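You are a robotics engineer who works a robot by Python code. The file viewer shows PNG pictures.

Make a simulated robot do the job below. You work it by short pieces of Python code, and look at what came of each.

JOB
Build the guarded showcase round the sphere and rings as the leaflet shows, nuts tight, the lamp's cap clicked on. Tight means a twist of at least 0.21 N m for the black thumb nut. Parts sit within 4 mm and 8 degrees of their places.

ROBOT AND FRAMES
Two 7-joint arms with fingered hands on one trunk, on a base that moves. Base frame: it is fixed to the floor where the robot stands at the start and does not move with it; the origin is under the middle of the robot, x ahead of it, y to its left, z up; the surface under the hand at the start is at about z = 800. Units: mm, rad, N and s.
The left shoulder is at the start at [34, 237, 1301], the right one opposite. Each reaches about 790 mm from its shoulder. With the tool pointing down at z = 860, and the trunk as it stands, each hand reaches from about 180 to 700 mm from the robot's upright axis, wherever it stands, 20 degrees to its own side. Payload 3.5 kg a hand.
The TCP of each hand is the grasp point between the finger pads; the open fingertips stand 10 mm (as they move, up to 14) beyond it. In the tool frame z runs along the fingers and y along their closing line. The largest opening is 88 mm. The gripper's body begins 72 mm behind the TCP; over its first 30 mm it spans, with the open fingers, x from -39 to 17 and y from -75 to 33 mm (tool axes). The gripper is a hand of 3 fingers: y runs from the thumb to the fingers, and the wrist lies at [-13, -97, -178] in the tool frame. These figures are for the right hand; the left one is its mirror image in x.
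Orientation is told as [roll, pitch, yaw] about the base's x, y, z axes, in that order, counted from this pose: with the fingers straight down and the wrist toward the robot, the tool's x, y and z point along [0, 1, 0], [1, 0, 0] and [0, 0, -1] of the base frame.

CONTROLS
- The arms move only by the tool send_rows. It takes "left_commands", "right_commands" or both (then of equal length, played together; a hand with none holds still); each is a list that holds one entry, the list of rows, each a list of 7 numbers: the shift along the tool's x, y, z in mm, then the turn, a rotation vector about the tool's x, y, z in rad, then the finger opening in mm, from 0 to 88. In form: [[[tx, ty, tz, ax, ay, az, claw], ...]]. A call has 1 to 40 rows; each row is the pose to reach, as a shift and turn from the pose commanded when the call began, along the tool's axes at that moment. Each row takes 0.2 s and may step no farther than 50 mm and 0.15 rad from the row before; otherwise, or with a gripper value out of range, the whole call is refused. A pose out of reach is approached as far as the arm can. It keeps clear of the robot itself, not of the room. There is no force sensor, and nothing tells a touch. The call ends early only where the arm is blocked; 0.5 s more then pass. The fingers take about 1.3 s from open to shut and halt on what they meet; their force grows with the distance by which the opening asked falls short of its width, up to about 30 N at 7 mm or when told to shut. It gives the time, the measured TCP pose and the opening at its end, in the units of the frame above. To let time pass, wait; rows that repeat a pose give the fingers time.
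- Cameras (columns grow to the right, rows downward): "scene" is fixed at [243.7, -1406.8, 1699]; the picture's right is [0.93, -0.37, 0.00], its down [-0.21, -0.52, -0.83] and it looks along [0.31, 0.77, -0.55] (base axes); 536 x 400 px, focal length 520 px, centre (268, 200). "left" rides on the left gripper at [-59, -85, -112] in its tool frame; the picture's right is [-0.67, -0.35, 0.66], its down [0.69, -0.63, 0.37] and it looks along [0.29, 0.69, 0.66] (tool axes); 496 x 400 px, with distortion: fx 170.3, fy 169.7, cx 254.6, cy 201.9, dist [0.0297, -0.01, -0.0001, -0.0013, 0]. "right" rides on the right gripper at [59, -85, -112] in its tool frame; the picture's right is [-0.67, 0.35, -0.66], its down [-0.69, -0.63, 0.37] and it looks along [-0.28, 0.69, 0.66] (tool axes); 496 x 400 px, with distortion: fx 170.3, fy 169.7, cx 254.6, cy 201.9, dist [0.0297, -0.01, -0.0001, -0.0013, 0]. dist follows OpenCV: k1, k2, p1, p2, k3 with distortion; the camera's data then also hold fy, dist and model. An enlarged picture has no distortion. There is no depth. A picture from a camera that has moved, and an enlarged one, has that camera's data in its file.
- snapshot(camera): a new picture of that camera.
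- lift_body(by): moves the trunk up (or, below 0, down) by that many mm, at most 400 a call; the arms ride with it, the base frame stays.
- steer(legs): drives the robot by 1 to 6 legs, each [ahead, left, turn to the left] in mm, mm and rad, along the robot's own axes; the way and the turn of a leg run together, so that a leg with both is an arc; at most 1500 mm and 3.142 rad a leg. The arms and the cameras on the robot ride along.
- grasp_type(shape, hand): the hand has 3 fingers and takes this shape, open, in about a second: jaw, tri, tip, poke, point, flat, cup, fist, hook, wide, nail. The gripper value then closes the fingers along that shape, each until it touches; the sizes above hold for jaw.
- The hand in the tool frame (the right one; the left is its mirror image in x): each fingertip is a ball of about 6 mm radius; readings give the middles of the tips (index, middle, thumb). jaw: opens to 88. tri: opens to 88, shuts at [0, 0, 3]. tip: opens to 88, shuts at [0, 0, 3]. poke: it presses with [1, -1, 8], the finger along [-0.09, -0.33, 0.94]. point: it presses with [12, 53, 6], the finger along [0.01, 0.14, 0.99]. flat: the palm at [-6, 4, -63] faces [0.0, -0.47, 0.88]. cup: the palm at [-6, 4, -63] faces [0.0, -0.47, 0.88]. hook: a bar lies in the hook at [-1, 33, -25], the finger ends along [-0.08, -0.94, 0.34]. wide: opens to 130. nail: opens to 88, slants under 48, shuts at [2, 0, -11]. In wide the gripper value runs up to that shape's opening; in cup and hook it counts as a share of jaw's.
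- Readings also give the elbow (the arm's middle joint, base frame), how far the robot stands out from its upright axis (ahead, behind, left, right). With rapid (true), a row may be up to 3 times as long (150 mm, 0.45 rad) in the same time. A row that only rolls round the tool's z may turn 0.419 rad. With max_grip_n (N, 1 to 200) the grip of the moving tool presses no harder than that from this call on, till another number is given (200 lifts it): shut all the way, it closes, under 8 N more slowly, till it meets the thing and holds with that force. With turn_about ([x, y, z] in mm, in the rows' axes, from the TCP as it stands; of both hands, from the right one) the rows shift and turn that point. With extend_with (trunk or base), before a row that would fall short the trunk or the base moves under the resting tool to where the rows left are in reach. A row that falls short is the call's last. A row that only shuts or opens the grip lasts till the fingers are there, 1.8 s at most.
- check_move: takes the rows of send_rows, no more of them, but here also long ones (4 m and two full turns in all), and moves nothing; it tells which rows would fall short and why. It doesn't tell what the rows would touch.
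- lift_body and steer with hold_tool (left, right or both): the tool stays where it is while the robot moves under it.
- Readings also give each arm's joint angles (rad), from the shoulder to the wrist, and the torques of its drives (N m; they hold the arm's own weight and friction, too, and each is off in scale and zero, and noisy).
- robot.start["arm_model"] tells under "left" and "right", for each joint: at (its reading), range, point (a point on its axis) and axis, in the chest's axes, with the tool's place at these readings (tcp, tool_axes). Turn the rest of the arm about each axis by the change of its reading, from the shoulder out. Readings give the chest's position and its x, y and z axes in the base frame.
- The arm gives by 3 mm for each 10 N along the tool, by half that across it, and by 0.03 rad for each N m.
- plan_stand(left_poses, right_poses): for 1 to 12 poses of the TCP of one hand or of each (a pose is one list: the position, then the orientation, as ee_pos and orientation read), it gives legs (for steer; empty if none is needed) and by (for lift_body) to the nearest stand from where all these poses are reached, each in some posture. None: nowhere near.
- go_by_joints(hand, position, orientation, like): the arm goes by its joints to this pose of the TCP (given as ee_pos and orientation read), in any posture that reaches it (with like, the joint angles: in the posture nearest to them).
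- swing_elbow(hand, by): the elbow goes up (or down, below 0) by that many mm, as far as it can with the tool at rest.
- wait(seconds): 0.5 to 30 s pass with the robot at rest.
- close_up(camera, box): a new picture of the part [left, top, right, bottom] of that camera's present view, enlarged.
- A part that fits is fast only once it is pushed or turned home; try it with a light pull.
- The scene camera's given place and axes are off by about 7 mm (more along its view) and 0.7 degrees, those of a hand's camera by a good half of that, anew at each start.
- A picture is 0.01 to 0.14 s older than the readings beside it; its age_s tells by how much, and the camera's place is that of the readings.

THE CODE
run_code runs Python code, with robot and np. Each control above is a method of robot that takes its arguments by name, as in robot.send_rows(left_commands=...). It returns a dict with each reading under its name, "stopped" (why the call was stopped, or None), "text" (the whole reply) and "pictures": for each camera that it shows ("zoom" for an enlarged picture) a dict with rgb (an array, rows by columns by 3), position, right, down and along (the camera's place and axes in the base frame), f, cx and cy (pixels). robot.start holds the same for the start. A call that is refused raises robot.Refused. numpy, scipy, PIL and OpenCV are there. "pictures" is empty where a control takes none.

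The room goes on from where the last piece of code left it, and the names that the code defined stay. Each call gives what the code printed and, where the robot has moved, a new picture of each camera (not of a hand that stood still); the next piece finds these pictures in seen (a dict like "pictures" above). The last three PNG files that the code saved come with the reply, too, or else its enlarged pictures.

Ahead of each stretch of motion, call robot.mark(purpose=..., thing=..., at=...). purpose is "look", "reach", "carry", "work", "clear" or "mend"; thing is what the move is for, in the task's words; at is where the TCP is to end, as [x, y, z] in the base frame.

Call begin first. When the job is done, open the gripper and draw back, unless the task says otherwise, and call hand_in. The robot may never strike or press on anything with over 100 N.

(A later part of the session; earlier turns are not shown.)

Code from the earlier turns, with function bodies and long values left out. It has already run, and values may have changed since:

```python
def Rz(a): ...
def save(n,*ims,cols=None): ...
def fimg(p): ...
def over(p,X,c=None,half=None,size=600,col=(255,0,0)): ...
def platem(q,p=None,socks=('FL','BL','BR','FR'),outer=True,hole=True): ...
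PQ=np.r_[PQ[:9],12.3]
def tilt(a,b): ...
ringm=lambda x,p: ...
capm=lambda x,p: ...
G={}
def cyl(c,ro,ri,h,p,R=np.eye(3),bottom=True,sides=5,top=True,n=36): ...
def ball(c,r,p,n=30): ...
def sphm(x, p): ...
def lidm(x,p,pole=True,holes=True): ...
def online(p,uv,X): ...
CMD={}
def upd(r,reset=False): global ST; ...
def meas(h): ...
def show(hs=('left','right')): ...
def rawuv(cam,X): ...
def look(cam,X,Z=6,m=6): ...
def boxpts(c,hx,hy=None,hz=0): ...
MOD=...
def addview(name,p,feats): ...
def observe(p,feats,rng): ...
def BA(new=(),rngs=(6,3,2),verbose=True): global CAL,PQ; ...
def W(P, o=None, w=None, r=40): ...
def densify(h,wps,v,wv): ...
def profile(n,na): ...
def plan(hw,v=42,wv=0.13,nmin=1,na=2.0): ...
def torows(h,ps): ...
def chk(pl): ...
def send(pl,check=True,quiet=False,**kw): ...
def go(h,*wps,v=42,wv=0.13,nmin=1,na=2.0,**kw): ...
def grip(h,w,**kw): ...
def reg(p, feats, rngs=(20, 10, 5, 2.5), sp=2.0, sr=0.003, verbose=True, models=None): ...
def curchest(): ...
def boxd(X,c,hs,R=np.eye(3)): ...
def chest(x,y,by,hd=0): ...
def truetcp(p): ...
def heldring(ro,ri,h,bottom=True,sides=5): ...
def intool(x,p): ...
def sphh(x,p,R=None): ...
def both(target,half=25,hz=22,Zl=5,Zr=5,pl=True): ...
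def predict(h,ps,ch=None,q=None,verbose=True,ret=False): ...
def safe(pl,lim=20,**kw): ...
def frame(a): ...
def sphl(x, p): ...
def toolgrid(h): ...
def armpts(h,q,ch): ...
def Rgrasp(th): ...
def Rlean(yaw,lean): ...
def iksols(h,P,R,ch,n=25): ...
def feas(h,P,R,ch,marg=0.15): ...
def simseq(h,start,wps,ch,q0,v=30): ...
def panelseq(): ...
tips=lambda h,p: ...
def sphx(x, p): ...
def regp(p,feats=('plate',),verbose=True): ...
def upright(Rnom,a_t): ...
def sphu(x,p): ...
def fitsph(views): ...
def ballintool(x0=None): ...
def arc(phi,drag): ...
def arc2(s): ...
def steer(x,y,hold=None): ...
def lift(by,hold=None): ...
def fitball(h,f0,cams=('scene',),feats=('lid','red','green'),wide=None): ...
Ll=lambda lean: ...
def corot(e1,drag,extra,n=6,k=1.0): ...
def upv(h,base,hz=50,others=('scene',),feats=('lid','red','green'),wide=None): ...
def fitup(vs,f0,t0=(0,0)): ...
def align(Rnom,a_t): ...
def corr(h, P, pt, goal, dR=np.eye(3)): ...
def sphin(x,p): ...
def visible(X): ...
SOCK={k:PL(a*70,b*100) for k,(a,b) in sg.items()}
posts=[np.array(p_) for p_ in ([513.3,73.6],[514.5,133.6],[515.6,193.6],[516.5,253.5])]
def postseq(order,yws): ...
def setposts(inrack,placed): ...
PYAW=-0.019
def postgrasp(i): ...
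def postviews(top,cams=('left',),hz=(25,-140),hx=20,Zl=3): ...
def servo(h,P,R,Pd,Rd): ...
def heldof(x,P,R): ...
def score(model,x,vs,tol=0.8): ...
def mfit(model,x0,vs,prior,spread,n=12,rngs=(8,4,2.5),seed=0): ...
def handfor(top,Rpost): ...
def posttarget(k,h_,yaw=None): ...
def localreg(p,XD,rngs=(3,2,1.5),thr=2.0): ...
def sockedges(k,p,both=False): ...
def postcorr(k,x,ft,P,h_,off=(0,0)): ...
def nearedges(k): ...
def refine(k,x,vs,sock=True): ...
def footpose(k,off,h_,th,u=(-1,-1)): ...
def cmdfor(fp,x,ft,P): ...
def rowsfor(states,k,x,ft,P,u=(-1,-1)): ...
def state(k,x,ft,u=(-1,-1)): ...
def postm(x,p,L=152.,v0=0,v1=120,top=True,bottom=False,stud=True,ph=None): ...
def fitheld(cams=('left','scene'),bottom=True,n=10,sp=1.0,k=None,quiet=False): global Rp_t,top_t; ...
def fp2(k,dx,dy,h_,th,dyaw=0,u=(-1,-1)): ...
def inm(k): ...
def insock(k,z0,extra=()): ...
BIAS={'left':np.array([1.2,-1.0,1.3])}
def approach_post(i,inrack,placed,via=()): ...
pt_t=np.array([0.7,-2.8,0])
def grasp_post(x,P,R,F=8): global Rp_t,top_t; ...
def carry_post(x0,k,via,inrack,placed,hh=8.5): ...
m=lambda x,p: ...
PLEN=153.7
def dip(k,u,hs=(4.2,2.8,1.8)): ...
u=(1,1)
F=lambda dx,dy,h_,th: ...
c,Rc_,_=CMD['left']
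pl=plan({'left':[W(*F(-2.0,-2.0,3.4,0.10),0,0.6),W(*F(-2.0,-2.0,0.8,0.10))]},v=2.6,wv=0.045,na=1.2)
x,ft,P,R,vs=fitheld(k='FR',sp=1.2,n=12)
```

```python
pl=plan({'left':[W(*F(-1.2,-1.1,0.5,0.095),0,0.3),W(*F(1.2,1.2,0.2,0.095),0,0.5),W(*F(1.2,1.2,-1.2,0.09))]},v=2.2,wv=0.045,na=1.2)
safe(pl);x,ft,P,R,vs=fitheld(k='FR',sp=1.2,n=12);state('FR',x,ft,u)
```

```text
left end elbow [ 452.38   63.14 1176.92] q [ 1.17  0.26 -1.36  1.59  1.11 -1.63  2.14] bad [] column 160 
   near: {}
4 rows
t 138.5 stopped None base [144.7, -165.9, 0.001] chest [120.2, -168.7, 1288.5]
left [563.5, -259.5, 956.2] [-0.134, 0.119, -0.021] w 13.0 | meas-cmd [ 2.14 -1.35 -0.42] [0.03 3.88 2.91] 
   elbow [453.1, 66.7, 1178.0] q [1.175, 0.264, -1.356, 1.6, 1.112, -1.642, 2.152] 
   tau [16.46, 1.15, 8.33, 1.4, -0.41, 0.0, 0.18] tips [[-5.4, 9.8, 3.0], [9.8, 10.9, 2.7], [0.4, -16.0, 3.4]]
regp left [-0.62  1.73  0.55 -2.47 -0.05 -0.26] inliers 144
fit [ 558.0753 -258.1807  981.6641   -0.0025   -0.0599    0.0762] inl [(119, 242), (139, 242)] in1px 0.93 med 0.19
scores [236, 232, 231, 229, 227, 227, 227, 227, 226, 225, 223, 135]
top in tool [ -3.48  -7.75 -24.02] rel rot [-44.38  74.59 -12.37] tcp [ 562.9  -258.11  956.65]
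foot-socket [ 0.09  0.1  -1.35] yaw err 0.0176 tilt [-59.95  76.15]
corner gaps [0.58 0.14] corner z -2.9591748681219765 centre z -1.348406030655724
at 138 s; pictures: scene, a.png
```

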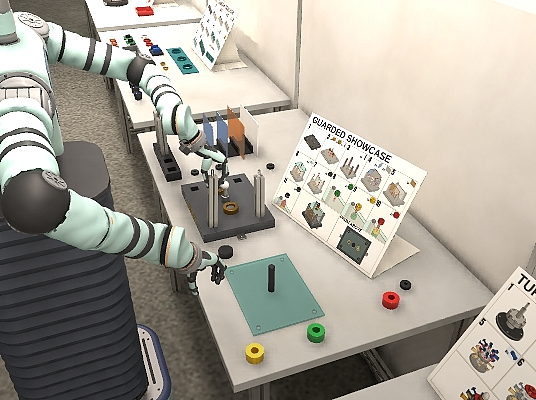

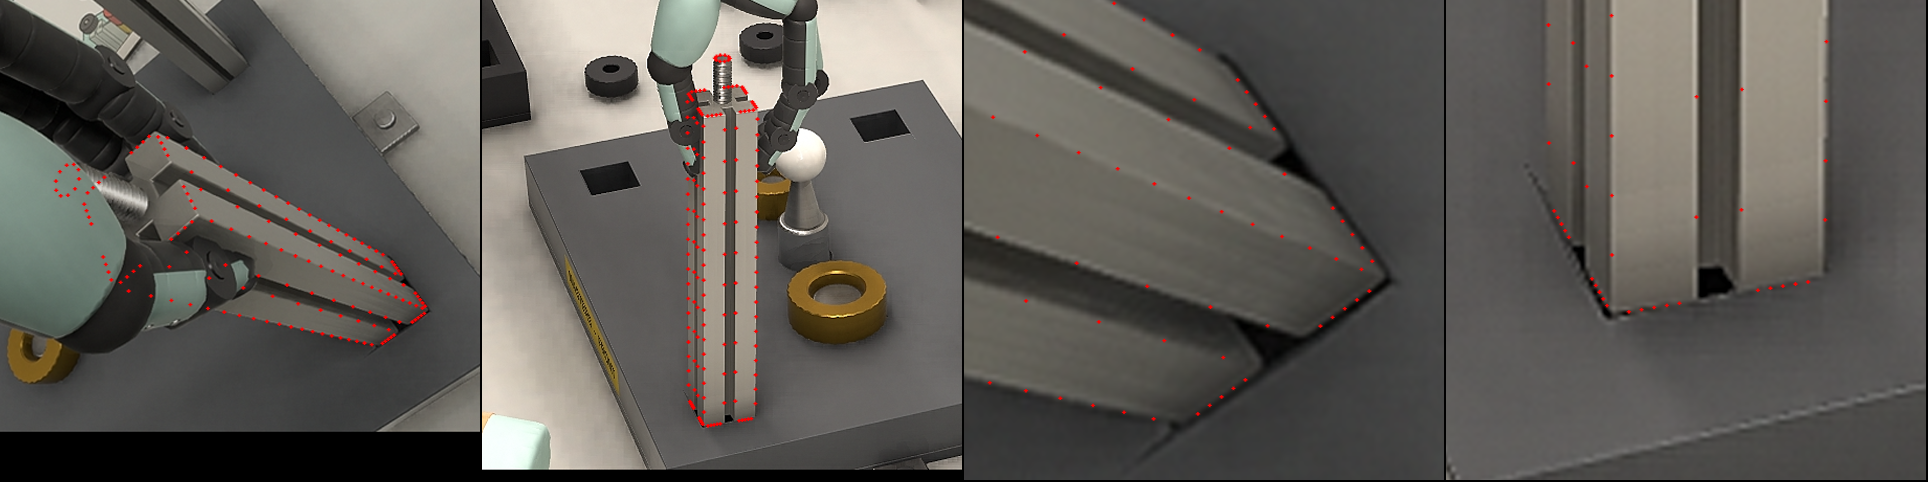

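```python
pl=plan({'left':[W(*F(0.4,0.4,-2.8,0.06),0,1),W(*F(0.1,0.1,-5.5,0.015),0,1),W(*F(0,0,-11,0.0))]},v=5,wv=0.04,na=1.2)
safe(pl)
P,R=meas('left');vs=postviews([*SOCK['FR'][:2],972],('left',));P,R=truetcp(vs[0])
y,p=insock('FR',972.7,vs);print(y,P)
save('a.png',*[over(q,visible(inm('FR')(y,q)[0]),size=600) for q in (p,vs[0])])
```

```text
left end elbow [ 449.46   46.37 1172.43] q [ 1.18  0.2  -1.41  1.59  1.05 -1.71  2.21] bad [] column 152 
   near: {}
5 rows
t 139.7 stopped None base [144.7, -165.9, 0.001] chest [120.2, -168.9, 1288.1]
left [552.5, -267.7, 950.6] [-0.075, 0.041, -0.035] w 12.3 | meas-cmd [ 1.01 -1.62  2.42] [-2.77  0.85  1.81] 
   elbow [454.5, 47.8, 1177.3] q [1.19, 0.213, -1.421, 1.604, 1.063, -1.719, 2.229] 
   tau [15.95, 1.42, 8.26, 1.89, -0.46, -0.01, 0.15] tips [[-5.4, 9.8, 3.0], [10.6, 11.4, 3.7], [0.4, -16.0, 3.4]]
regp left [ 0.78  1.35 -0.44 -2.1   0.64 -1.01] inliers 140
fit [973.7898  -0.031   -0.0037  -0.0037] inl [(125, 202), (92, 202)] in1px 0.93 med 0.29
scores [201, 198, 197, 194, 194, 180, 162, 89]
[973.79  -0.03  -0.    -0.  ] [ 553.25 -266.68  950.  ]
at 140 s; pictures: scene, left, a.png
```

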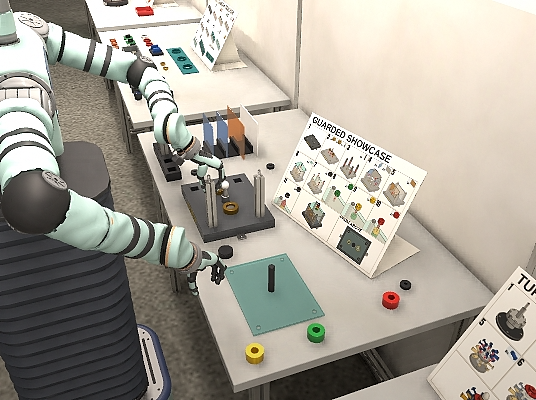

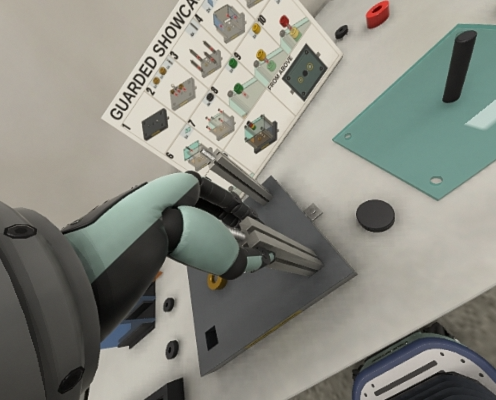

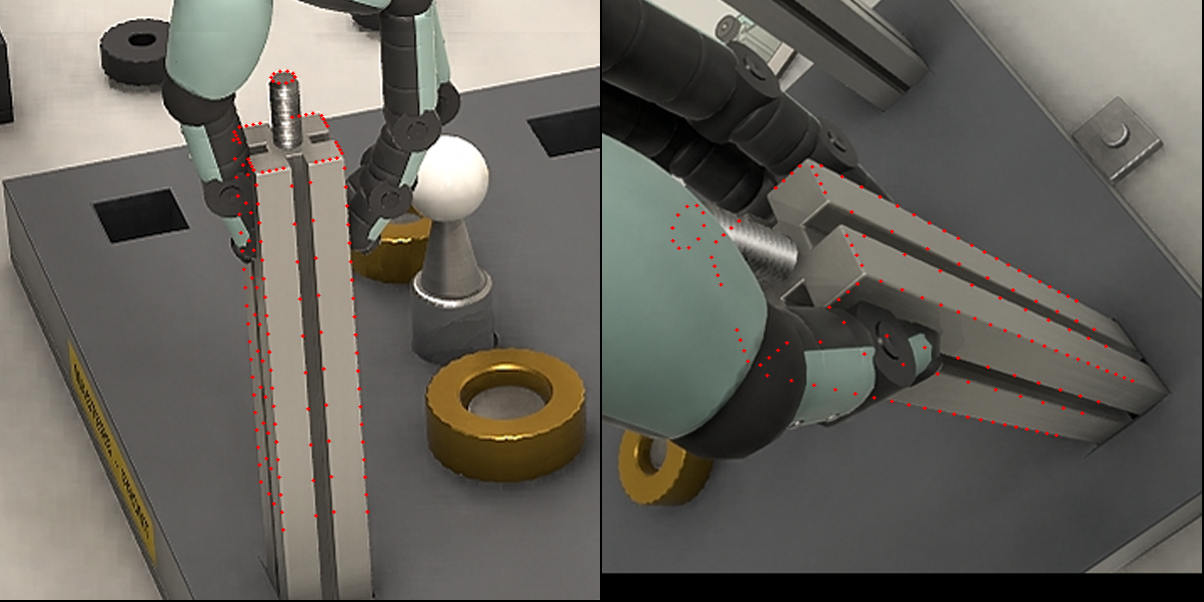

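```python
c,Rc_,_=CMD['left']
go('left',W(c+[0.3,-0.3,-16.5],Rc_),v=7,na=1.2)
y,p=insock('FR',959.5);print(y)
if y[0]<960.6:
    robot.mark(purpose='clear',thing='post',at=[float(c[0]),float(c[1]),1003.])
    c,Rc_,_=CMD['left'];send({'left':[(c+[-2,0,0],Rc_,30),(c+[-3,0,1],Rc_,50)]})
    y,p=insock('FR',959.5);print(y)
save('a.png',over(p,visible(inm('FR')(y,p)[0]),size=700))
```

```text
4 rows
t 140.8 stopped None base [144.7, -165.9, 0.001] chest [120.4, -169.9, 1288.0]
left [552.5, -267.1, 935.2] [-0.078, 0.042, -0.034] w 12.3 | meas-cmd [ 0.71 -0.72  3.52] [-5.73  1.96  2.93] 
   elbow [449.7, 47.8, 1167.2] q [1.168, 0.201, -1.438, 1.574, 1.023, -1.682, 2.217] 
   tau [13.62, 0.41, 5.79, 1.51, -0.12, 0.04, 0.12] tips [[-5.4, 9.8, 3.0], [10.6, 11.4, 3.7], [0.4, -16.0, 3.4]]
fit [960.7366  -0.0314   0.0096  -0.0085] inl [(127, 202)] in1px 0.94 med 0.23
scores [115, 115, 110, 110, 93, 90, 88, 49]
[960.74  -0.03   0.01  -0.01]
at 141 s; pictures: scene, left, a.png
```

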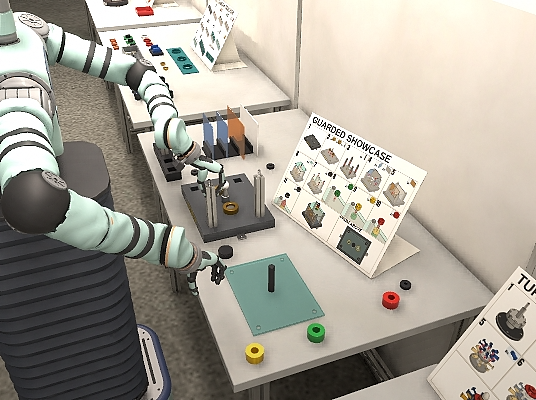

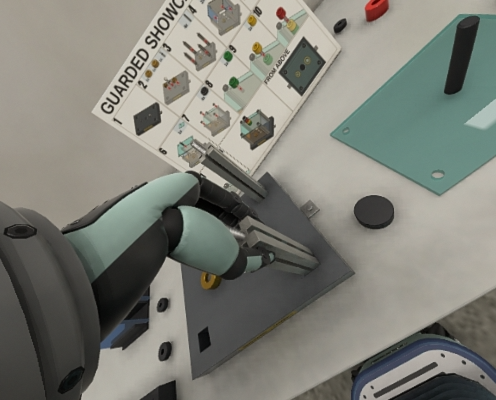

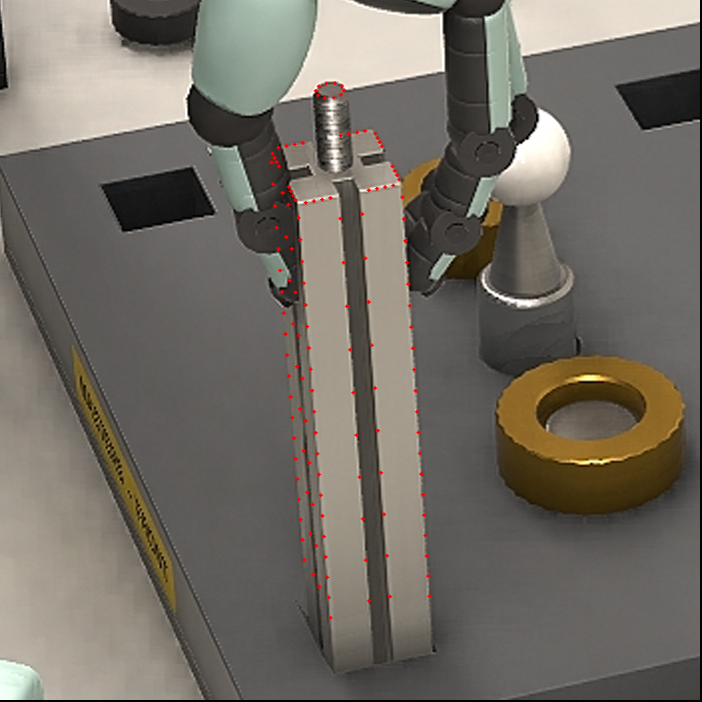

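```python
robot.mark(purpose='clear',thing='post',at=[float(c[0]),float(c[1]),1003.])
c,Rc_,_=CMD['left'];send({'left':[(c+[-2,0,1],Rc_,30),(c+[-3,0,3],Rc_,50)]})
vs=postviews([*SOCK['FR'][:2],960],('left',))
y,p=insock('FR',959.5,vs);print(y)
save('a.png',*[over(q,visible(inm('FR')(y,q)[0]),size=600) for q in (p,vs[0])])
print(posts,PYAW,pt_t,BIAS)
```

```text
2 rows
t 141.6 stopped None base [144.7, -165.9, 0.001] chest [120.8, -169.9, 1287.9]
left [551.3, -266.9, 936.3] [-0.075, 0.044, -0.032] w 16.8 | meas-cmd [ 2.51 -0.52  1.62] [-2.66  3.85  4.81] 
   elbow [450.7, 49.8, 1170.3] q [1.166, 0.201, -1.438, 1.581, 1.025, -1.691, 2.222] 
   tau [15.25, 1.03, 7.2, 2.09, -0.22, -0.06, 0.15] tips [[-4.5, 12.9, 3.5], [10.5, 14.2, 3.5], [-0.3, -17.1, 2.7]]
regp left [ 0.45  0.12  0.22 -0.23  2.43 -0.75] inliers 131
fit [958.8256  -0.0219  -0.0061   0.0119] inl [(125, 202), (102, 202)] in1px 0.93 med 0.23
scores [207, 204, 201, 201, 181, 173, 172, 166]
[958.83  -0.02  -0.01   0.01]
[array([513.3,  73.6]), array([514.5, 133.6]), array([515.6, 193.6]), array([516.5, 253.5])] -0.019 [ 0.7 -2.8  0. ] {'left': array([ 1.2, -1. ,  1.3])}
at 142 s; pictures: scene, left, a.png
```

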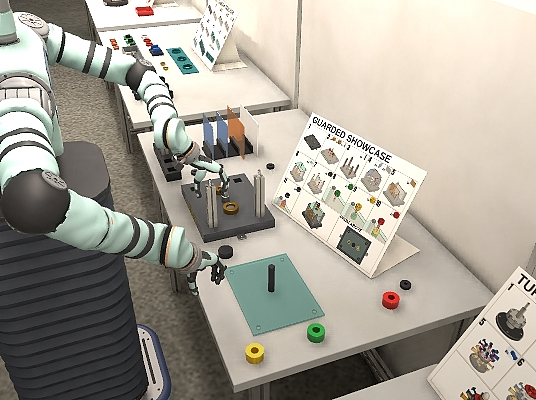

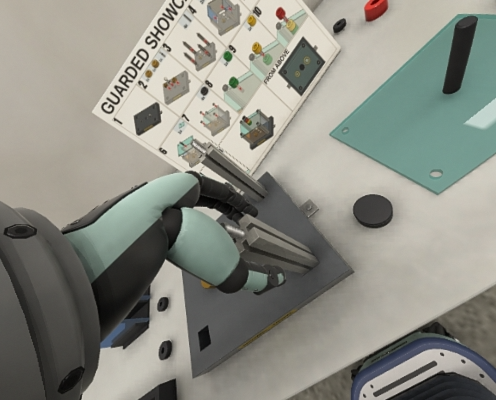

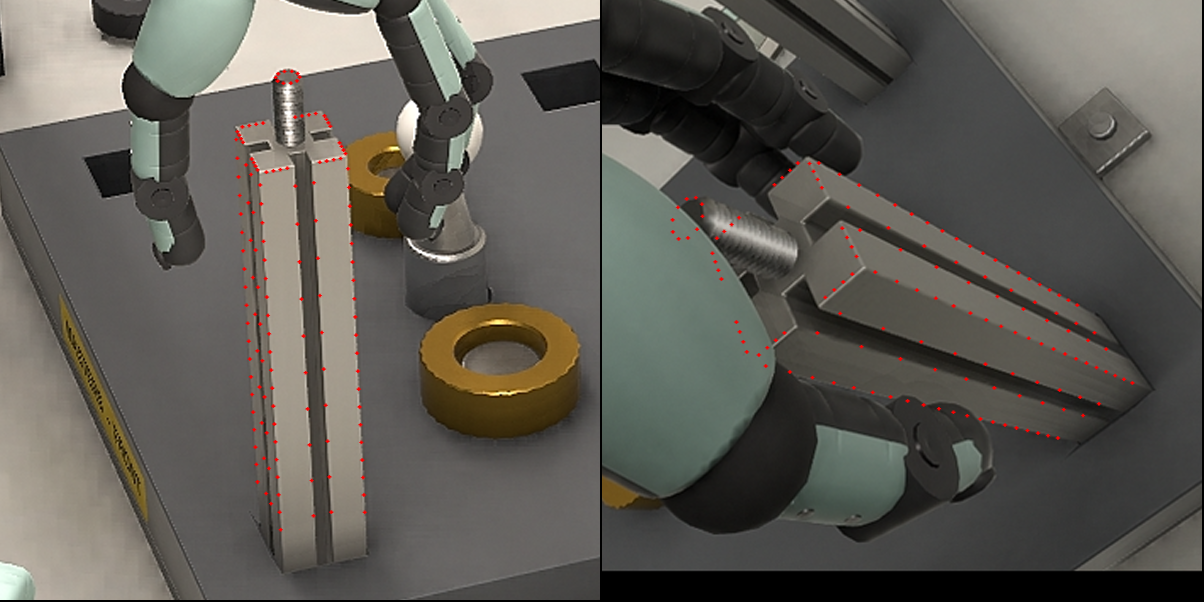

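```python
x,P,R=approach_post(2,[2,3],['BR','FR'])
```

```text
left end elbow [ 251.12  361.62 1288.87] q [ 0.68  1.56 -1.33  2.12  0.57 -0.76  1.62] bad [] column 153 
   near: {'post2': (10, 16, 'palm'), 'post3': (25, 16, 'palm'), 'postFR': (19, 0, 'palm')}
Traceback (most recent call last):
  File "code105", line 1, in <module>
    x,P,R=approach_post(2,[2,3],['BR','FR'])
          ~~~~~~~~~~~~~^^^^^^^^^^^^^^^^^^^^^
  File "code91", line 8, in approach_post
    safe(pl)
    ~~~~^^^^
  File "code36", line 18, in safe
    if min(v[0] for v in best.values())<lim: raise RuntimeError('too near')
                                             ^^^^^^^^^^^^^^^^^^^^^^^^^^^^^^
RuntimeError: too near
at 142 s; pictures: none, as the robot has not moved
```

```python
x,P,R=approach_post(2,[3],['BR'])
```

```text
left end elbow [ 251.12  361.62 1288.87] q [ 0.68  1.56 -1.33  2.12  0.57 -0.76  1.62] bad [] column 153 
   near: {'post3': (25, 16, 'palm')}
17 rows
t 145.9 stopped None base [144.7, -165.9, 0.001] chest [118.6, -167.8, 1290.3]
left [517.2, 192.7, 937.9] [0.001, 0.003, -0.016] w 46.4 | meas-cmd [ 0.01 -1.15  1.2 ] [1.05 2.98 3.  ] 
   elbow [253.5, 359.6, 1293.0] q [0.689, 1.555, -1.339, 2.133, 0.581, -0.782, 1.632] 
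   tau [8.33, 8.17, 6.3, 0.63, -0.28, 0.05, 0.17] tips [[-4.3, 28.8, 3.5], [10.1, 29.0, 3.5], [-0.1, -29.6, 1.1]]
regp left [ 0.63  0.4  -1.33  0.06  1.32  0.16] inliers 94
fit [515.5649 193.2314 958.6392  -0.0298   0.0045  -0.0012] inl [(99, 202), (126, 202)] in1px 0.85 med 0.32
scores [188, 186, 185, 182]
[517.67 193.12 936.46] [ 0.    0.   -0.02] [  0.1   -2.21 -22.17]
at 146 s; pictures: scene, left, a.png
```

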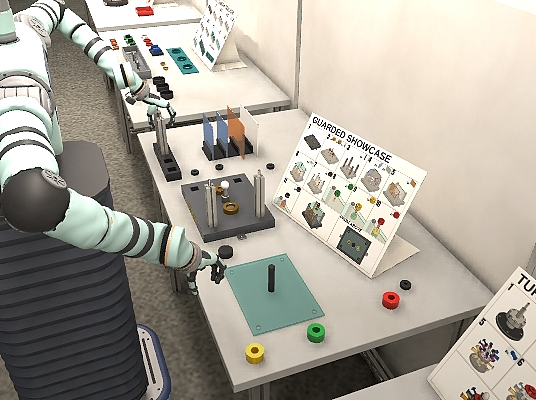

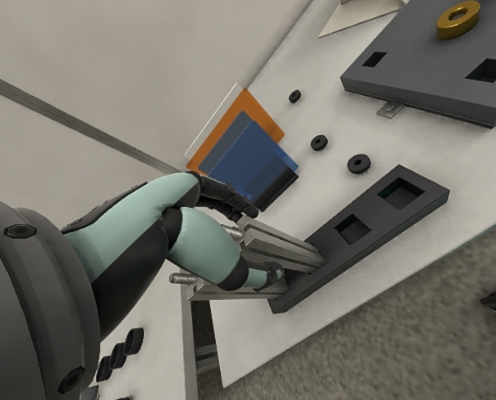

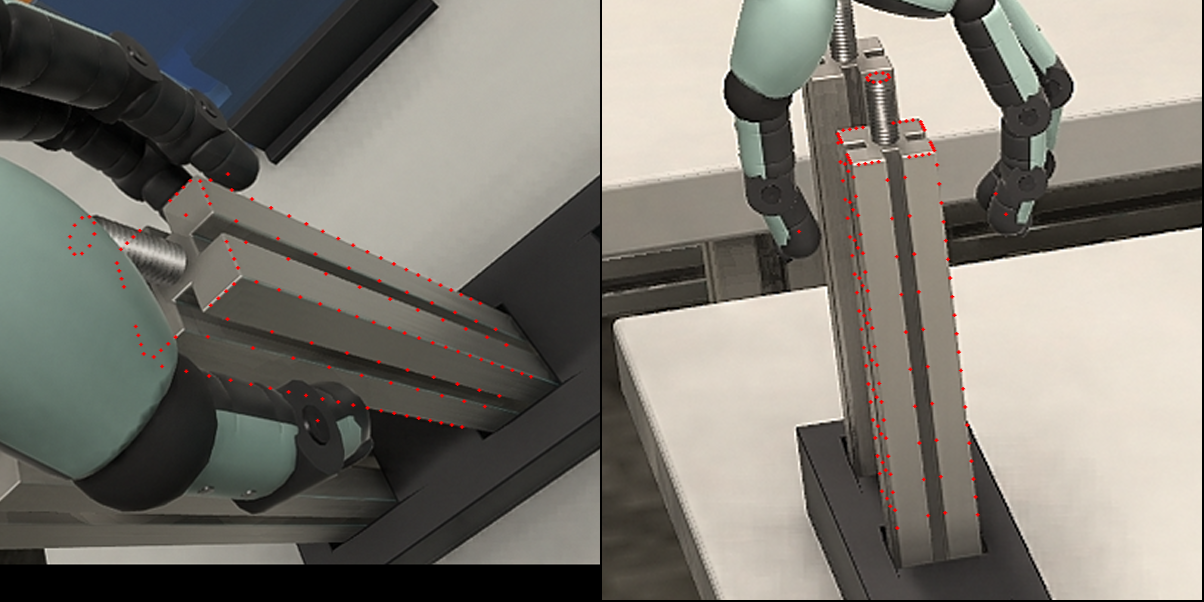

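```python
x0p=x.copy()
x,ft,P,R,vs=grasp_post(x,P,R,F=8)
```

```text
2 rows
t 147.8 stopped None base [144.7, -165.9, 0.001] chest [118.7, -167.8, 1290.3]
left [518.6, 192.2, 935.7] [0.0, -0.004, -0.035] w 17.3 | meas-cmd [ 0.74 -0.97  0.46] [ 1.04  0.29 -2.09] 
   elbow [252.2, 364.1, 1290.1] q [0.681, 1.553, -1.337, 2.124, 0.555, -0.756, 1.623] 
   tau [9.01, 8.51, 6.19, 0.62, -0.29, 0.06, 0.19] tips [[-5.0, 12.4, 2.8], [10.1, 12.1, 3.0], [0.2, -16.8, 1.8]]
regp left [ 0.22  1.32 -0.46 -1.    1.03  1.02] inliers 105
fit [513.9492 194.231  958.5844  -0.0317  -0.0017  -0.0108] inl [(95, 202), (119, 202)] in1px 0.86 med 0.33
scores [184, 183, 180, 180, 178, 177, 168, 144, 127, 114]
top in tool [  0.55  -4.65 -23.51] rel rot [-7.81 -0.31 -2.31] tcp [518.64 193.49 935.09]
at 148 s; pictures: scene, left, a.png
```

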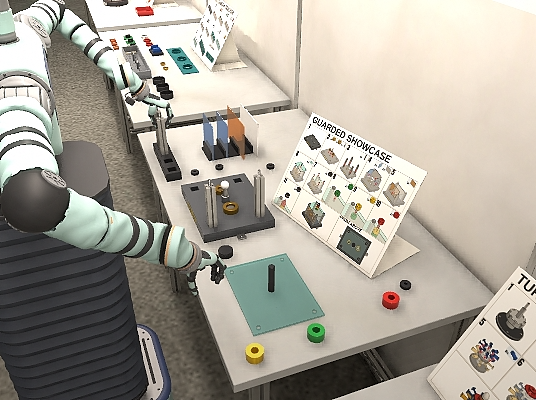

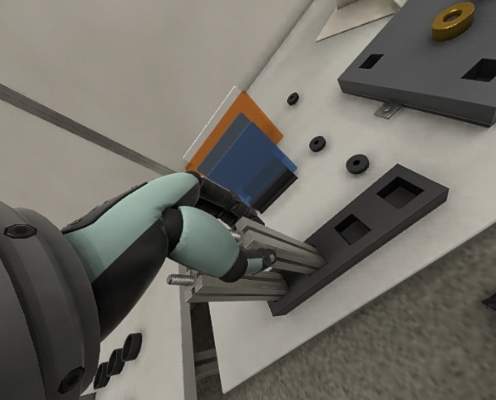

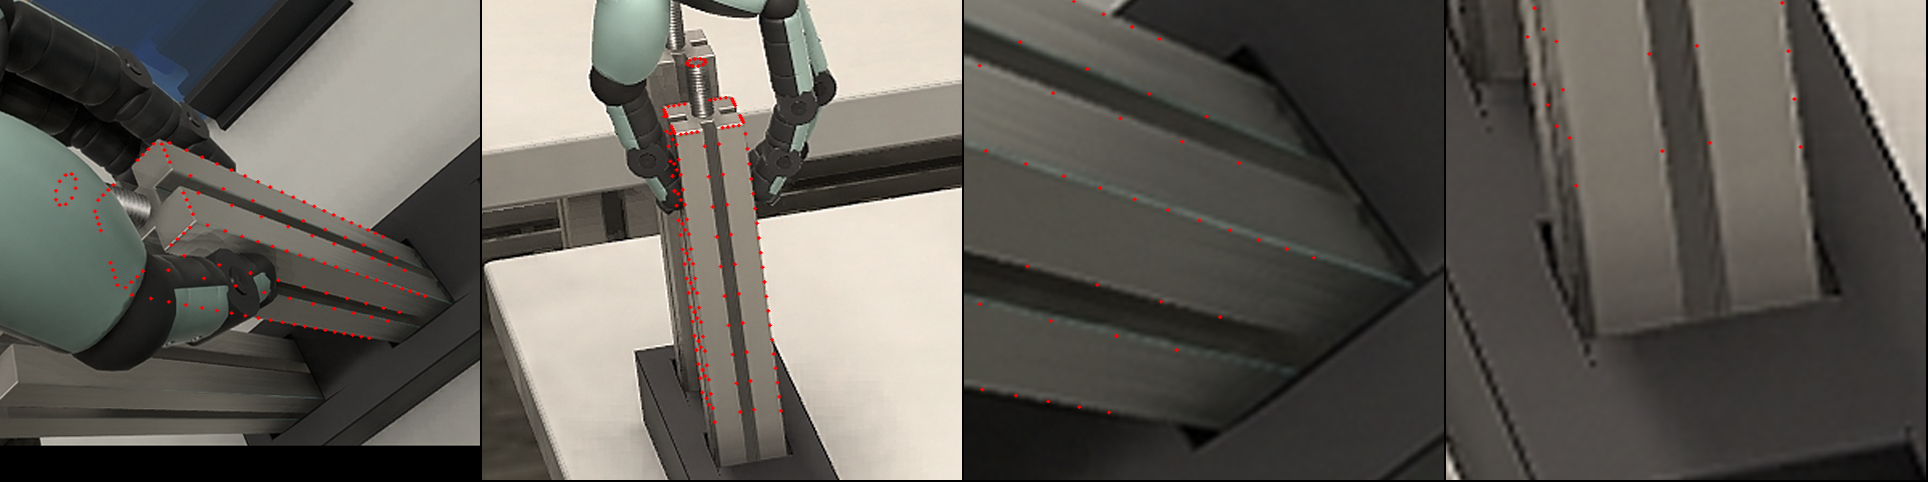

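```python
def carry_post2(x0,k,via,inrack,placed,u=(-1,-1),hh=7,th=0.10,off=2.0):
    setposts(inrack,placed)
    P,R=truetcp(vs[0])
    Pd,Rd=handfor([x0[0],x0[1],961],Rz(PYAW));c2,R2_=servo('left',P,R,Pd,Rd)
    f_,Rp=fp2(k,-u[0]*off,-u[1]*off,hh,th,0,u);Pd,Rd=handfor(f_+Rp[:,2]*PLEN,Rp);c3,R3_=servo('left',P,R,Pd,Rd)
    robot.mark(purpose='carry',thing='post to its socket',at=[float(SOCK[k][0]),float(SOCK[k][1]),935.])
    z=c2[2]+42
    p1=plan({'left':[W(c2,R2_,0,2),W(c2+[0,0,24])]},v=10,wv=0.04,na=1.2)['left']
    old=CMD['left'];CMD['left']=[p1[-1][0],p1[-1][1],0]
    p2=plan({'left':[W([c2[0],c2[1],z],R2_,0,12),*[W([*v_,z],None,0,60) for v_ in via],W([c3[0],c3[1],z],R3_,0,12),W(c3,R3_)]},v=34,na=2.5)['left'];CMD['left']=old
    safe({'left':p1+p2})
    out=fitheld(n=12,k=k,sp=1.4);state(k,out[0],out[1],u);return out
u=(-1,-1)
x,ft,P,R,vs=carry_post2(x0p,'BL',[],[3],['BR','FR'],u)
```

```text
left end elbow [ 443.81  169.14 1205.77] q [ 1.15  0.62 -1.34  1.55  0.94 -1.41  1.74] bad [] column 200 
   near: {'post3': (29, 0, 'palm')}
16 rows
t 151.5 stopped None base [144.7, -165.9, 0.001] chest [120.7, -167.7, 1290.0]
left [686.0, -79.6, 967.8] [0.07, -0.061, -0.021] w 16.2 | meas-cmd [-0.61 -1.24  0.84] [-1.14  3.12  2.32] 
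   elbow [449.4, 172.4, 1209.5] q [1.154, 0.632, -1.34, 1.581, 0.955, -1.433, 1.765] 
   tau [18.25, 3.37, 8.29, 0.74, -0.56, 0.02, 0.16] tips [[-5.0, 12.4, 2.8], [8.3, 12.1, 2.6], [0.2, -16.8, 1.8]]
regp left [ 0.12  0.19 -1.22 -3.36  0.87 -0.03] inliers 73
fit [680.7224 -77.567  990.0662   0.0031   0.0131  -0.0509] inl [(109, 242), (146, 242)] in1px 0.94 med 0.22
scores [243, 239, 238, 238, 237, 236, 235, 234, 233, 202, 150, 64]
top in tool [  3.68  -3.91 -23.87] rel rot [ 10.16 -52.36 -23.19] tcp [686.03 -79.76 966.28]
foot-socket [-1.74 -5.22  6.54] yaw err 0.0232 tilt [ 13.09 -50.93]
corner gaps [-0.94 -5.12] corner z 5.787958746782009 centre z 6.544863181242249
at 152 s; pictures: scene, left, a.png
```

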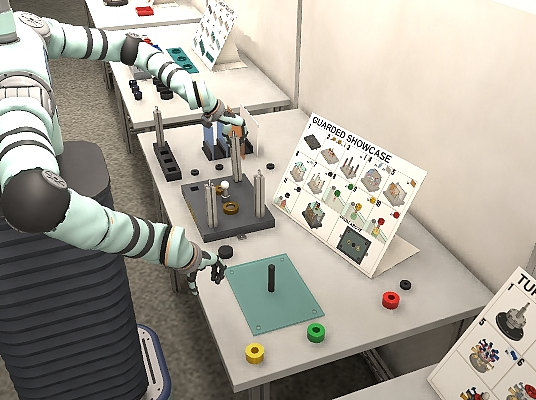

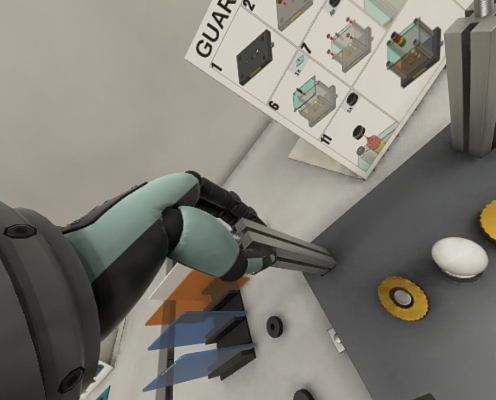

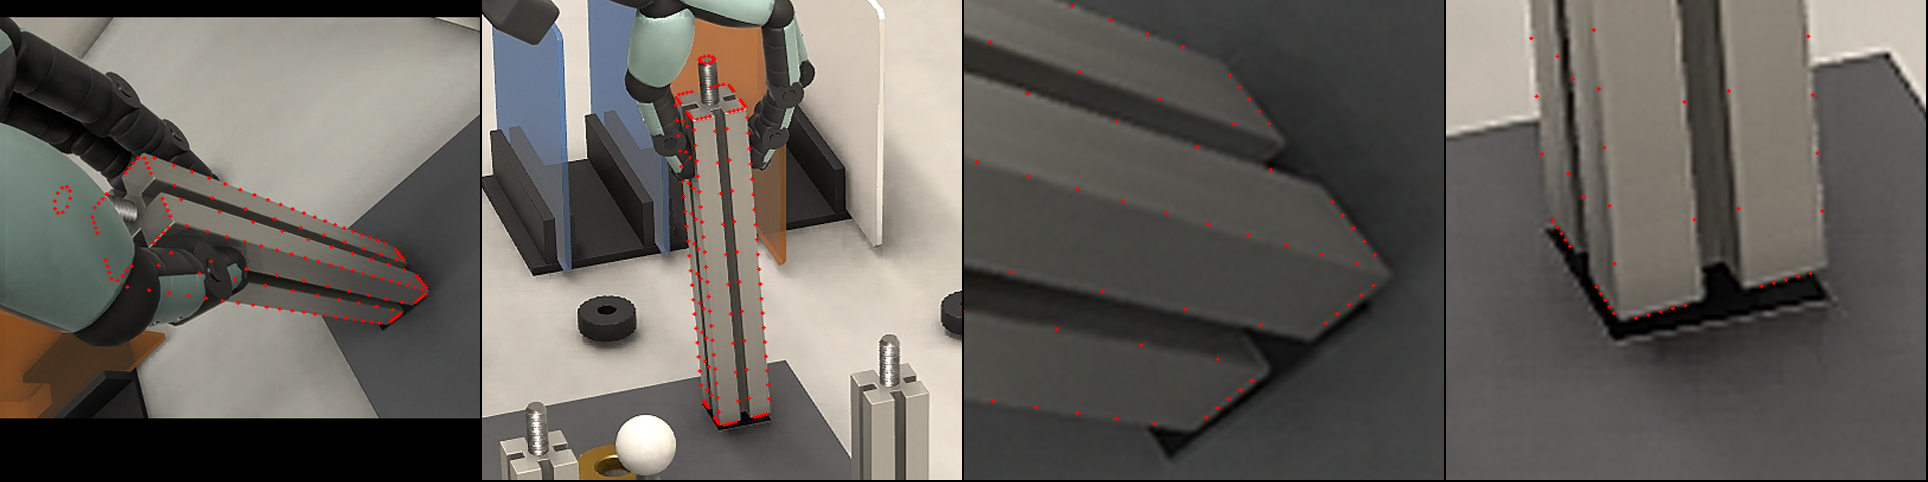

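```python
k='BL';F=lambda dx,dy,h_,th:cmdfor(fp2(k,dx,dy,h_,th,0,u),x,ft,P)
pl=plan({'left':[W(*F(1.8,2.2,5.0,0.08),0,1),W(*F(2.0,2.6,2.6,0.085))]},v=4,wv=0.03,na=1.4)
safe(pl);x,ft,P,R,vs=fitheld(k=k,sp=1.2,n=12);state(k,x,ft,u)
```

```text
left end elbow [ 447.51  165.09 1206.14] q [ 1.16  0.61 -1.36  1.54  0.93 -1.42  1.73] bad [] column 200 
   near: {}
4 rows
t 152.6 stopped None base [144.7, -165.9, 0.001] chest [120.9, -168.2, 1290.0]
left [690.0, -77.5, 962.7] [0.123, -0.073, -0.05] w 16.1 | meas-cmd [ 1.   -0.89  0.05] [ 4.23 -1.28 -0.99] 
   elbow [448.7, 166.5, 1208.9] q [1.157, 0.618, -1.36, 1.56, 0.932, -1.436, 1.735] 
   tau [18.42, 3.37, 8.38, 1.23, -0.55, -0.17, 0.18] tips [[-5.0, 12.4, 2.8], [8.3, 12.1, 2.6], [0.2, -16.8, 1.8]]
regp left [ 1.66 -1.76  2.11  2.39  4.78  2.62] inliers 70
fit [683.3083 -78.1848 986.6641  -0.0213   0.0485  -0.0618] inl [(121, 242), (142, 242)] in1px 0.97 med 0.31
scores [246, 246, 240, 240, 240, 238, 237, 236, 234, 159, 87, 70]
top in tool [  3.04  -6.2  -22.42] rel rot [  9.53 -73.72 -23.92] tcp [691.01 -78.77 964.51]
foot-socket [ 2.51 -0.4   3.4 ] yaw err -0.0012 tilt [ 48.48 -61.78]
corner gaps [2.94 0.09] corner z 2.095689980814654 centre z 3.403959073551164
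at 153 s; pictures: scene, left, a.png
```

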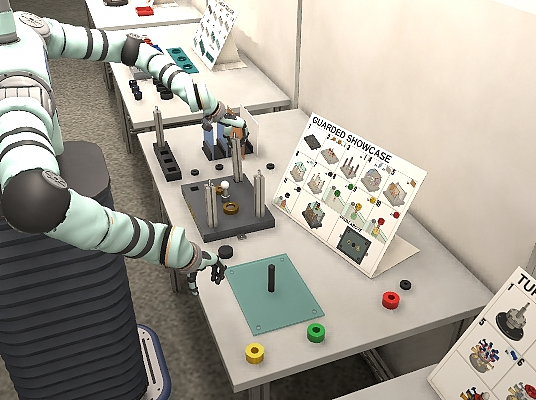

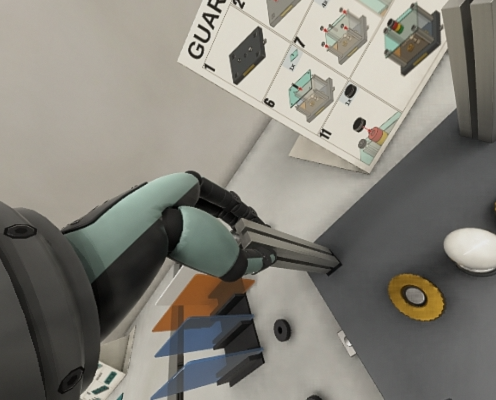

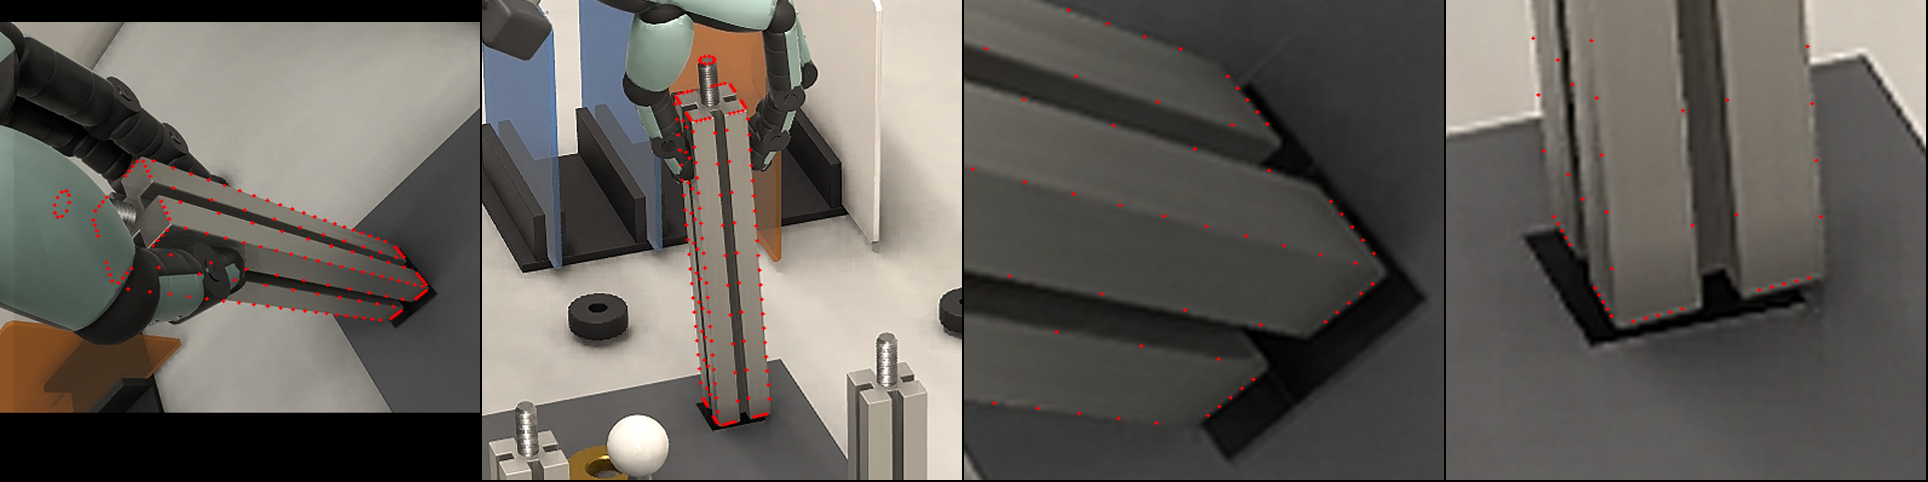

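```python
pl=plan({'left':[W(*F(1.7,3.0,2.6,0.085),0,0.7),W(*F(1.5,3.3,0.2,0.085))]},v=3,wv=0.03,na=1.2)
safe(pl);x,ft,P,R,vs=fitheld(k=k,sp=1.2,n=12);state(k,x,ft,u)
```

```text
left end elbow [ 446.99  165.07 1204.68] q [ 1.15  0.61 -1.37  1.54  0.92 -1.43  1.73] bad [] column 199 
   near: {}
3 rows
t 153.5 stopped None base [144.7, -165.9, 0.001] chest [121.0, -168.1, 1289.5]
left [688.2, -74.8, 962.2] [0.131, -0.074, -0.051] w 15.9 | meas-cmd [ 0.07 -0.51  2.85] [ 1.82 -3.07 -2.96] 
   elbow [444.3, 168.3, 1206.6] q [1.154, 0.62, -1.363, 1.56, 0.925, -1.44, 1.735] 
   tau [17.83, 4.07, 7.78, 1.07, -0.42, -0.1, 0.16] tips [[-5.0, 12.4, 2.8], [8.3, 12.1, 2.6], [0.2, -16.8, 1.8]]
regp left [-0.1   1.82  0.33 -4.46  0.7  -2.99] inliers 78
fit [683.7862 -72.9788 983.425   -0.0287   0.0313  -0.0645] inl [(119, 242), (142, 242)] in1px 0.95 med 0.18
scores [252, 250, 250, 250, 248, 158, 156, 129, 96, 87, 84, 73]
top in tool [  3.19  -2.91 -21.31] rel rot [ 11.88 -91.71 -22.95] tcp [688.24 -73.7  962.15]
foot-socket [3.4  2.16 0.09] yaw err -0.0086 tilt [ 31.26 -64.46]
corner gaps [3.69 2.75] corner z -1.0587164430929759 centre z 0.08542029850889321
at 154 s; pictures: scene, a.png
```

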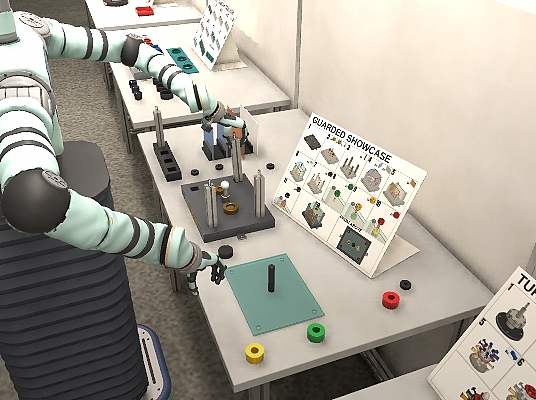

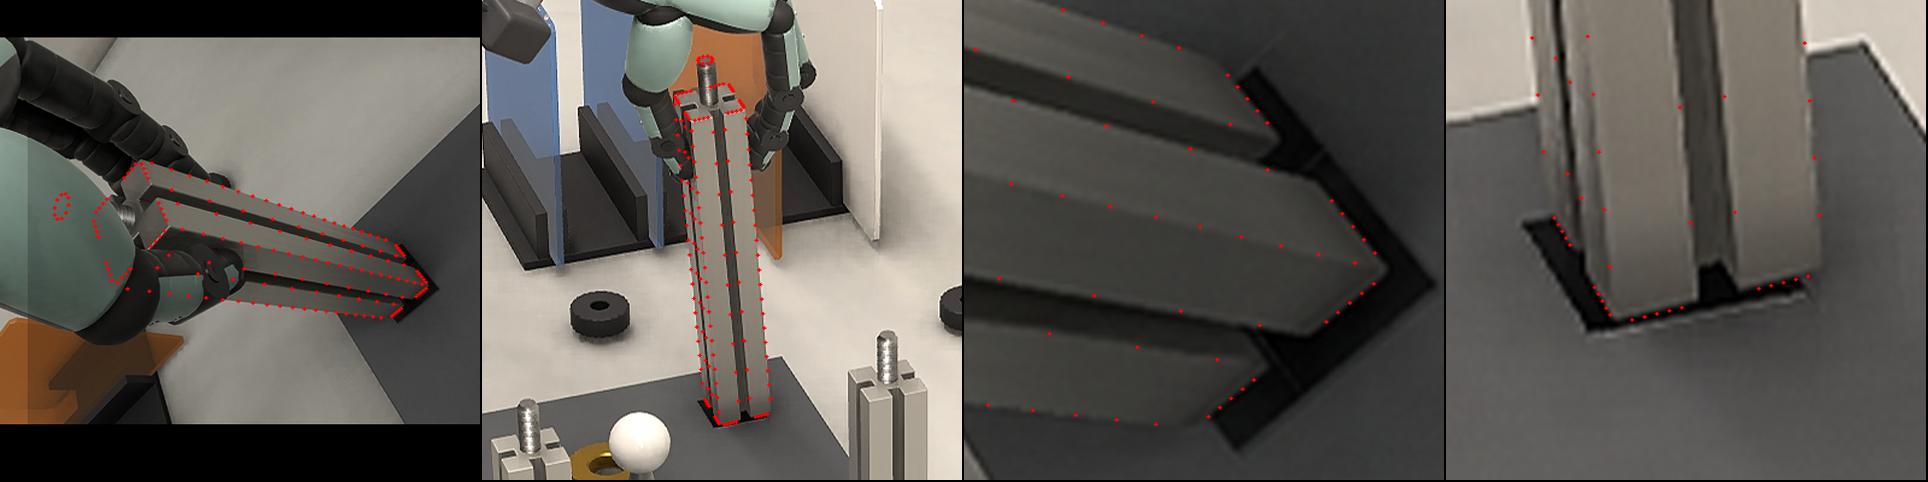

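```python
def FT(dx,dy,h_,s=1.0,dyaw=None):
    # move foot keeping s times the present tilt
    Rp=tilt(s*x[4],s*x[5])@Rz(PQ[3] if dyaw is None else x[3]+dyaw)
    return cmdfor((SOCK[k]+Rz(PQ[3])@[dx,dy,h_],Rp),x,ft,P)
pl=plan({'left':[W(*FT(2.0,1.3,0.6),0,0.3),W(*FT(-1.0,-0.9,0.4),0,0.5),W(*FT(-1.2,-1.0,-1.2))]},v=2.4,wv=0.045,na=1.2)
safe(pl);x,ft,P,R,vs=fitheld(k=k,sp=1.2,n=12);state(k,x,ft,u)
```

```text
left end elbow [ 446.87  163.82 1202.27] q [ 1.15  0.6  -1.37  1.56  0.92 -1.46  1.76] bad [] column 198 
   near: {}
4 rows
t 154.6 stopped None base [144.7, -165.9, 0.001] chest [120.5, -168.2, 1289.5]
left [684.5, -78.8, 960.5] [0.131, -0.074, -0.041] w 16.2 | meas-cmd [ 0.98 -1.4   2.43] [ 2.41 -2.78 -1.56] 
   elbow [446.2, 163.8, 1201.5] q [1.15, 0.609, -1.363, 1.567, 0.925, -1.464, 1.759] 
   tau [15.94, 4.02, 6.49, 0.71, -0.19, -0.1, 0.09] tips [[-5.0, 12.4, 2.8], [8.3, 12.1, 2.6], [0.2, -16.8, 1.8]]
regp left [ 1.72  0.04  0.17  1.05  7.87 -0.17] inliers 71
fit [678.3676 -80.5156 984.2464  -0.0073   0.0737  -0.0727] inl [(105, 242), (145, 242)] in1px 0.90 med 0.34
scores [214, 214, 211, 210, 209, 209, 206, 205, 204, 204, 185, 181]
top in tool [  1.13  -5.4  -24.72] rel rot [ -2.75 -55.22 -31.62] tcp [685.46 -78.68 960.  ]
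foot-socket [-0.77  1.13  1.34] yaw err 0.0128 tilt [ 73.69 -72.69]
corner gaps [-0.17  1.43] corner z -0.39607430574994845 centre z 1.3352764124359737
at 155 s; pictures: scene, left, a.png
```

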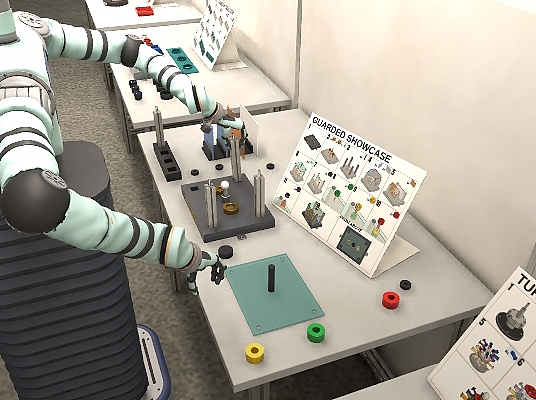

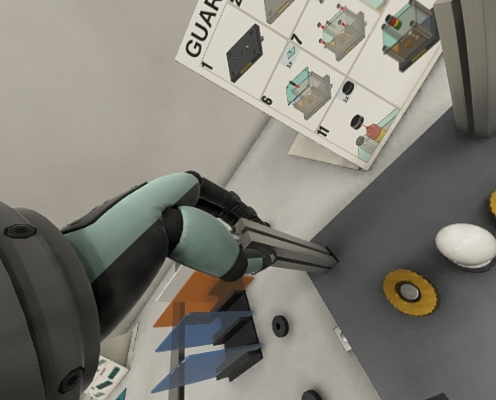

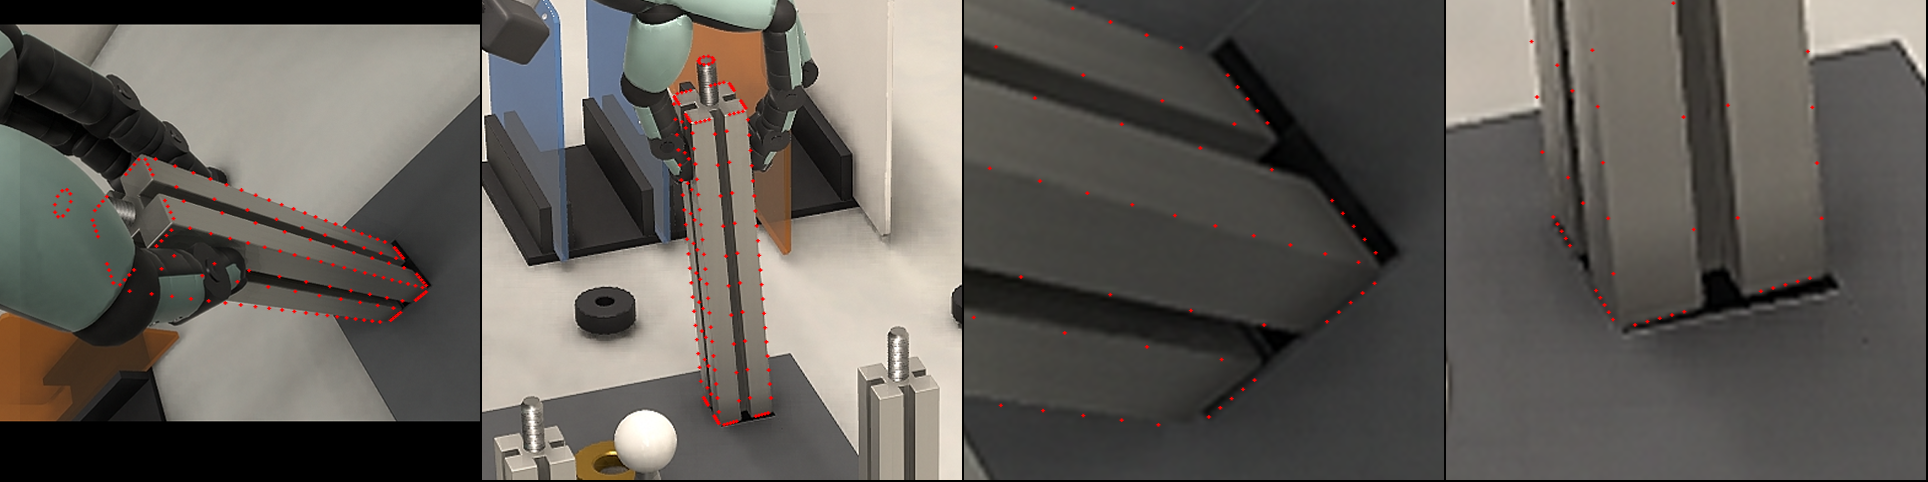

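```python
c,Rc_,_=CMD['left']
pl=plan({'left':[W(c+[0,-0.3,1.5],Rc_,0,0.3),W(c+[0,-1.3,1.6],Rc_)]},v=1.5,wv=0.045,na=1.0)
safe(pl);x,ft,P,R,vs=fitheld(k=k,sp=1.2,n=12);state(k,x,ft,u)
w=vs[0]['wide'];X,D=MOD['plate'][0](G['plate'],w);print(list(MOD),list(G))
save('b.png',over(w,visible(X),size=900))
```

```text
left end elbow [ 446.84  162.82 1202.81] q [ 1.15  0.6  -1.36  1.55  0.93 -1.46  1.76] bad [] column 198 
   near: {}
3 rows
t 155.4 stopped None base [144.7, -165.9, 0.001] chest [121.0, -168.0, 1289.4]
left [684.2, -78.3, 961.0] [0.131, -0.073, -0.041] w 16.2 | meas-cmd [0.68 0.4  1.33] [ 2.45 -1.78 -1.56] 
   elbow [446.2, 163.8, 1201.5] q [1.152, 0.609, -1.361, 1.566, 0.929, -1.466, 1.758] 
   tau [18.46, 3.19, 7.49, 0.94, -0.44, -0.26, 0.18] tips [[-5.0, 12.4, 2.8], [8.3, 12.1, 2.6], [0.2, -16.8, 1.8]]
regp left [-2.17  0.63 -0.29 -5.03 -8.3  -1.06] inliers 79
fit [680.2395 -76.4449 982.1221  -0.0218   0.0572  -0.0656] inl [(102, 242), (146, 242)] in1px 0.91 med 0.23
scores [220, 219, 219, 219, 218, 217, 216, 216, 216, 215, 213, 73]
top in tool [  4.35  -1.03 -20.75] rel rot [ 18.8  -66.33 -16.33] tcp [682.91 -78.26 961.14]
foot-socket [ 0.02  2.67 -1.03] yaw err -0.0017 tilt [ 57.16 -65.59]
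corner gaps [0.39 3.13] corner z -2.484880917074974 centre z -1.0303433540107108
['plate', 'lid', 'sph', 'big', 'small', 'nut1', 'nut2', 'nut3', 'nut4', 'green', 'yellow', 'red', 'cap'] ['big', 'small', 'nut1', 'nut2', 'nut3', 'green', 'yellow', 'cap', 'pegS', 'pegB', 'sph', 'red', 'nut4', 'lid', 'plate']
at 155 s; pictures: scene, a.png, b.png
```

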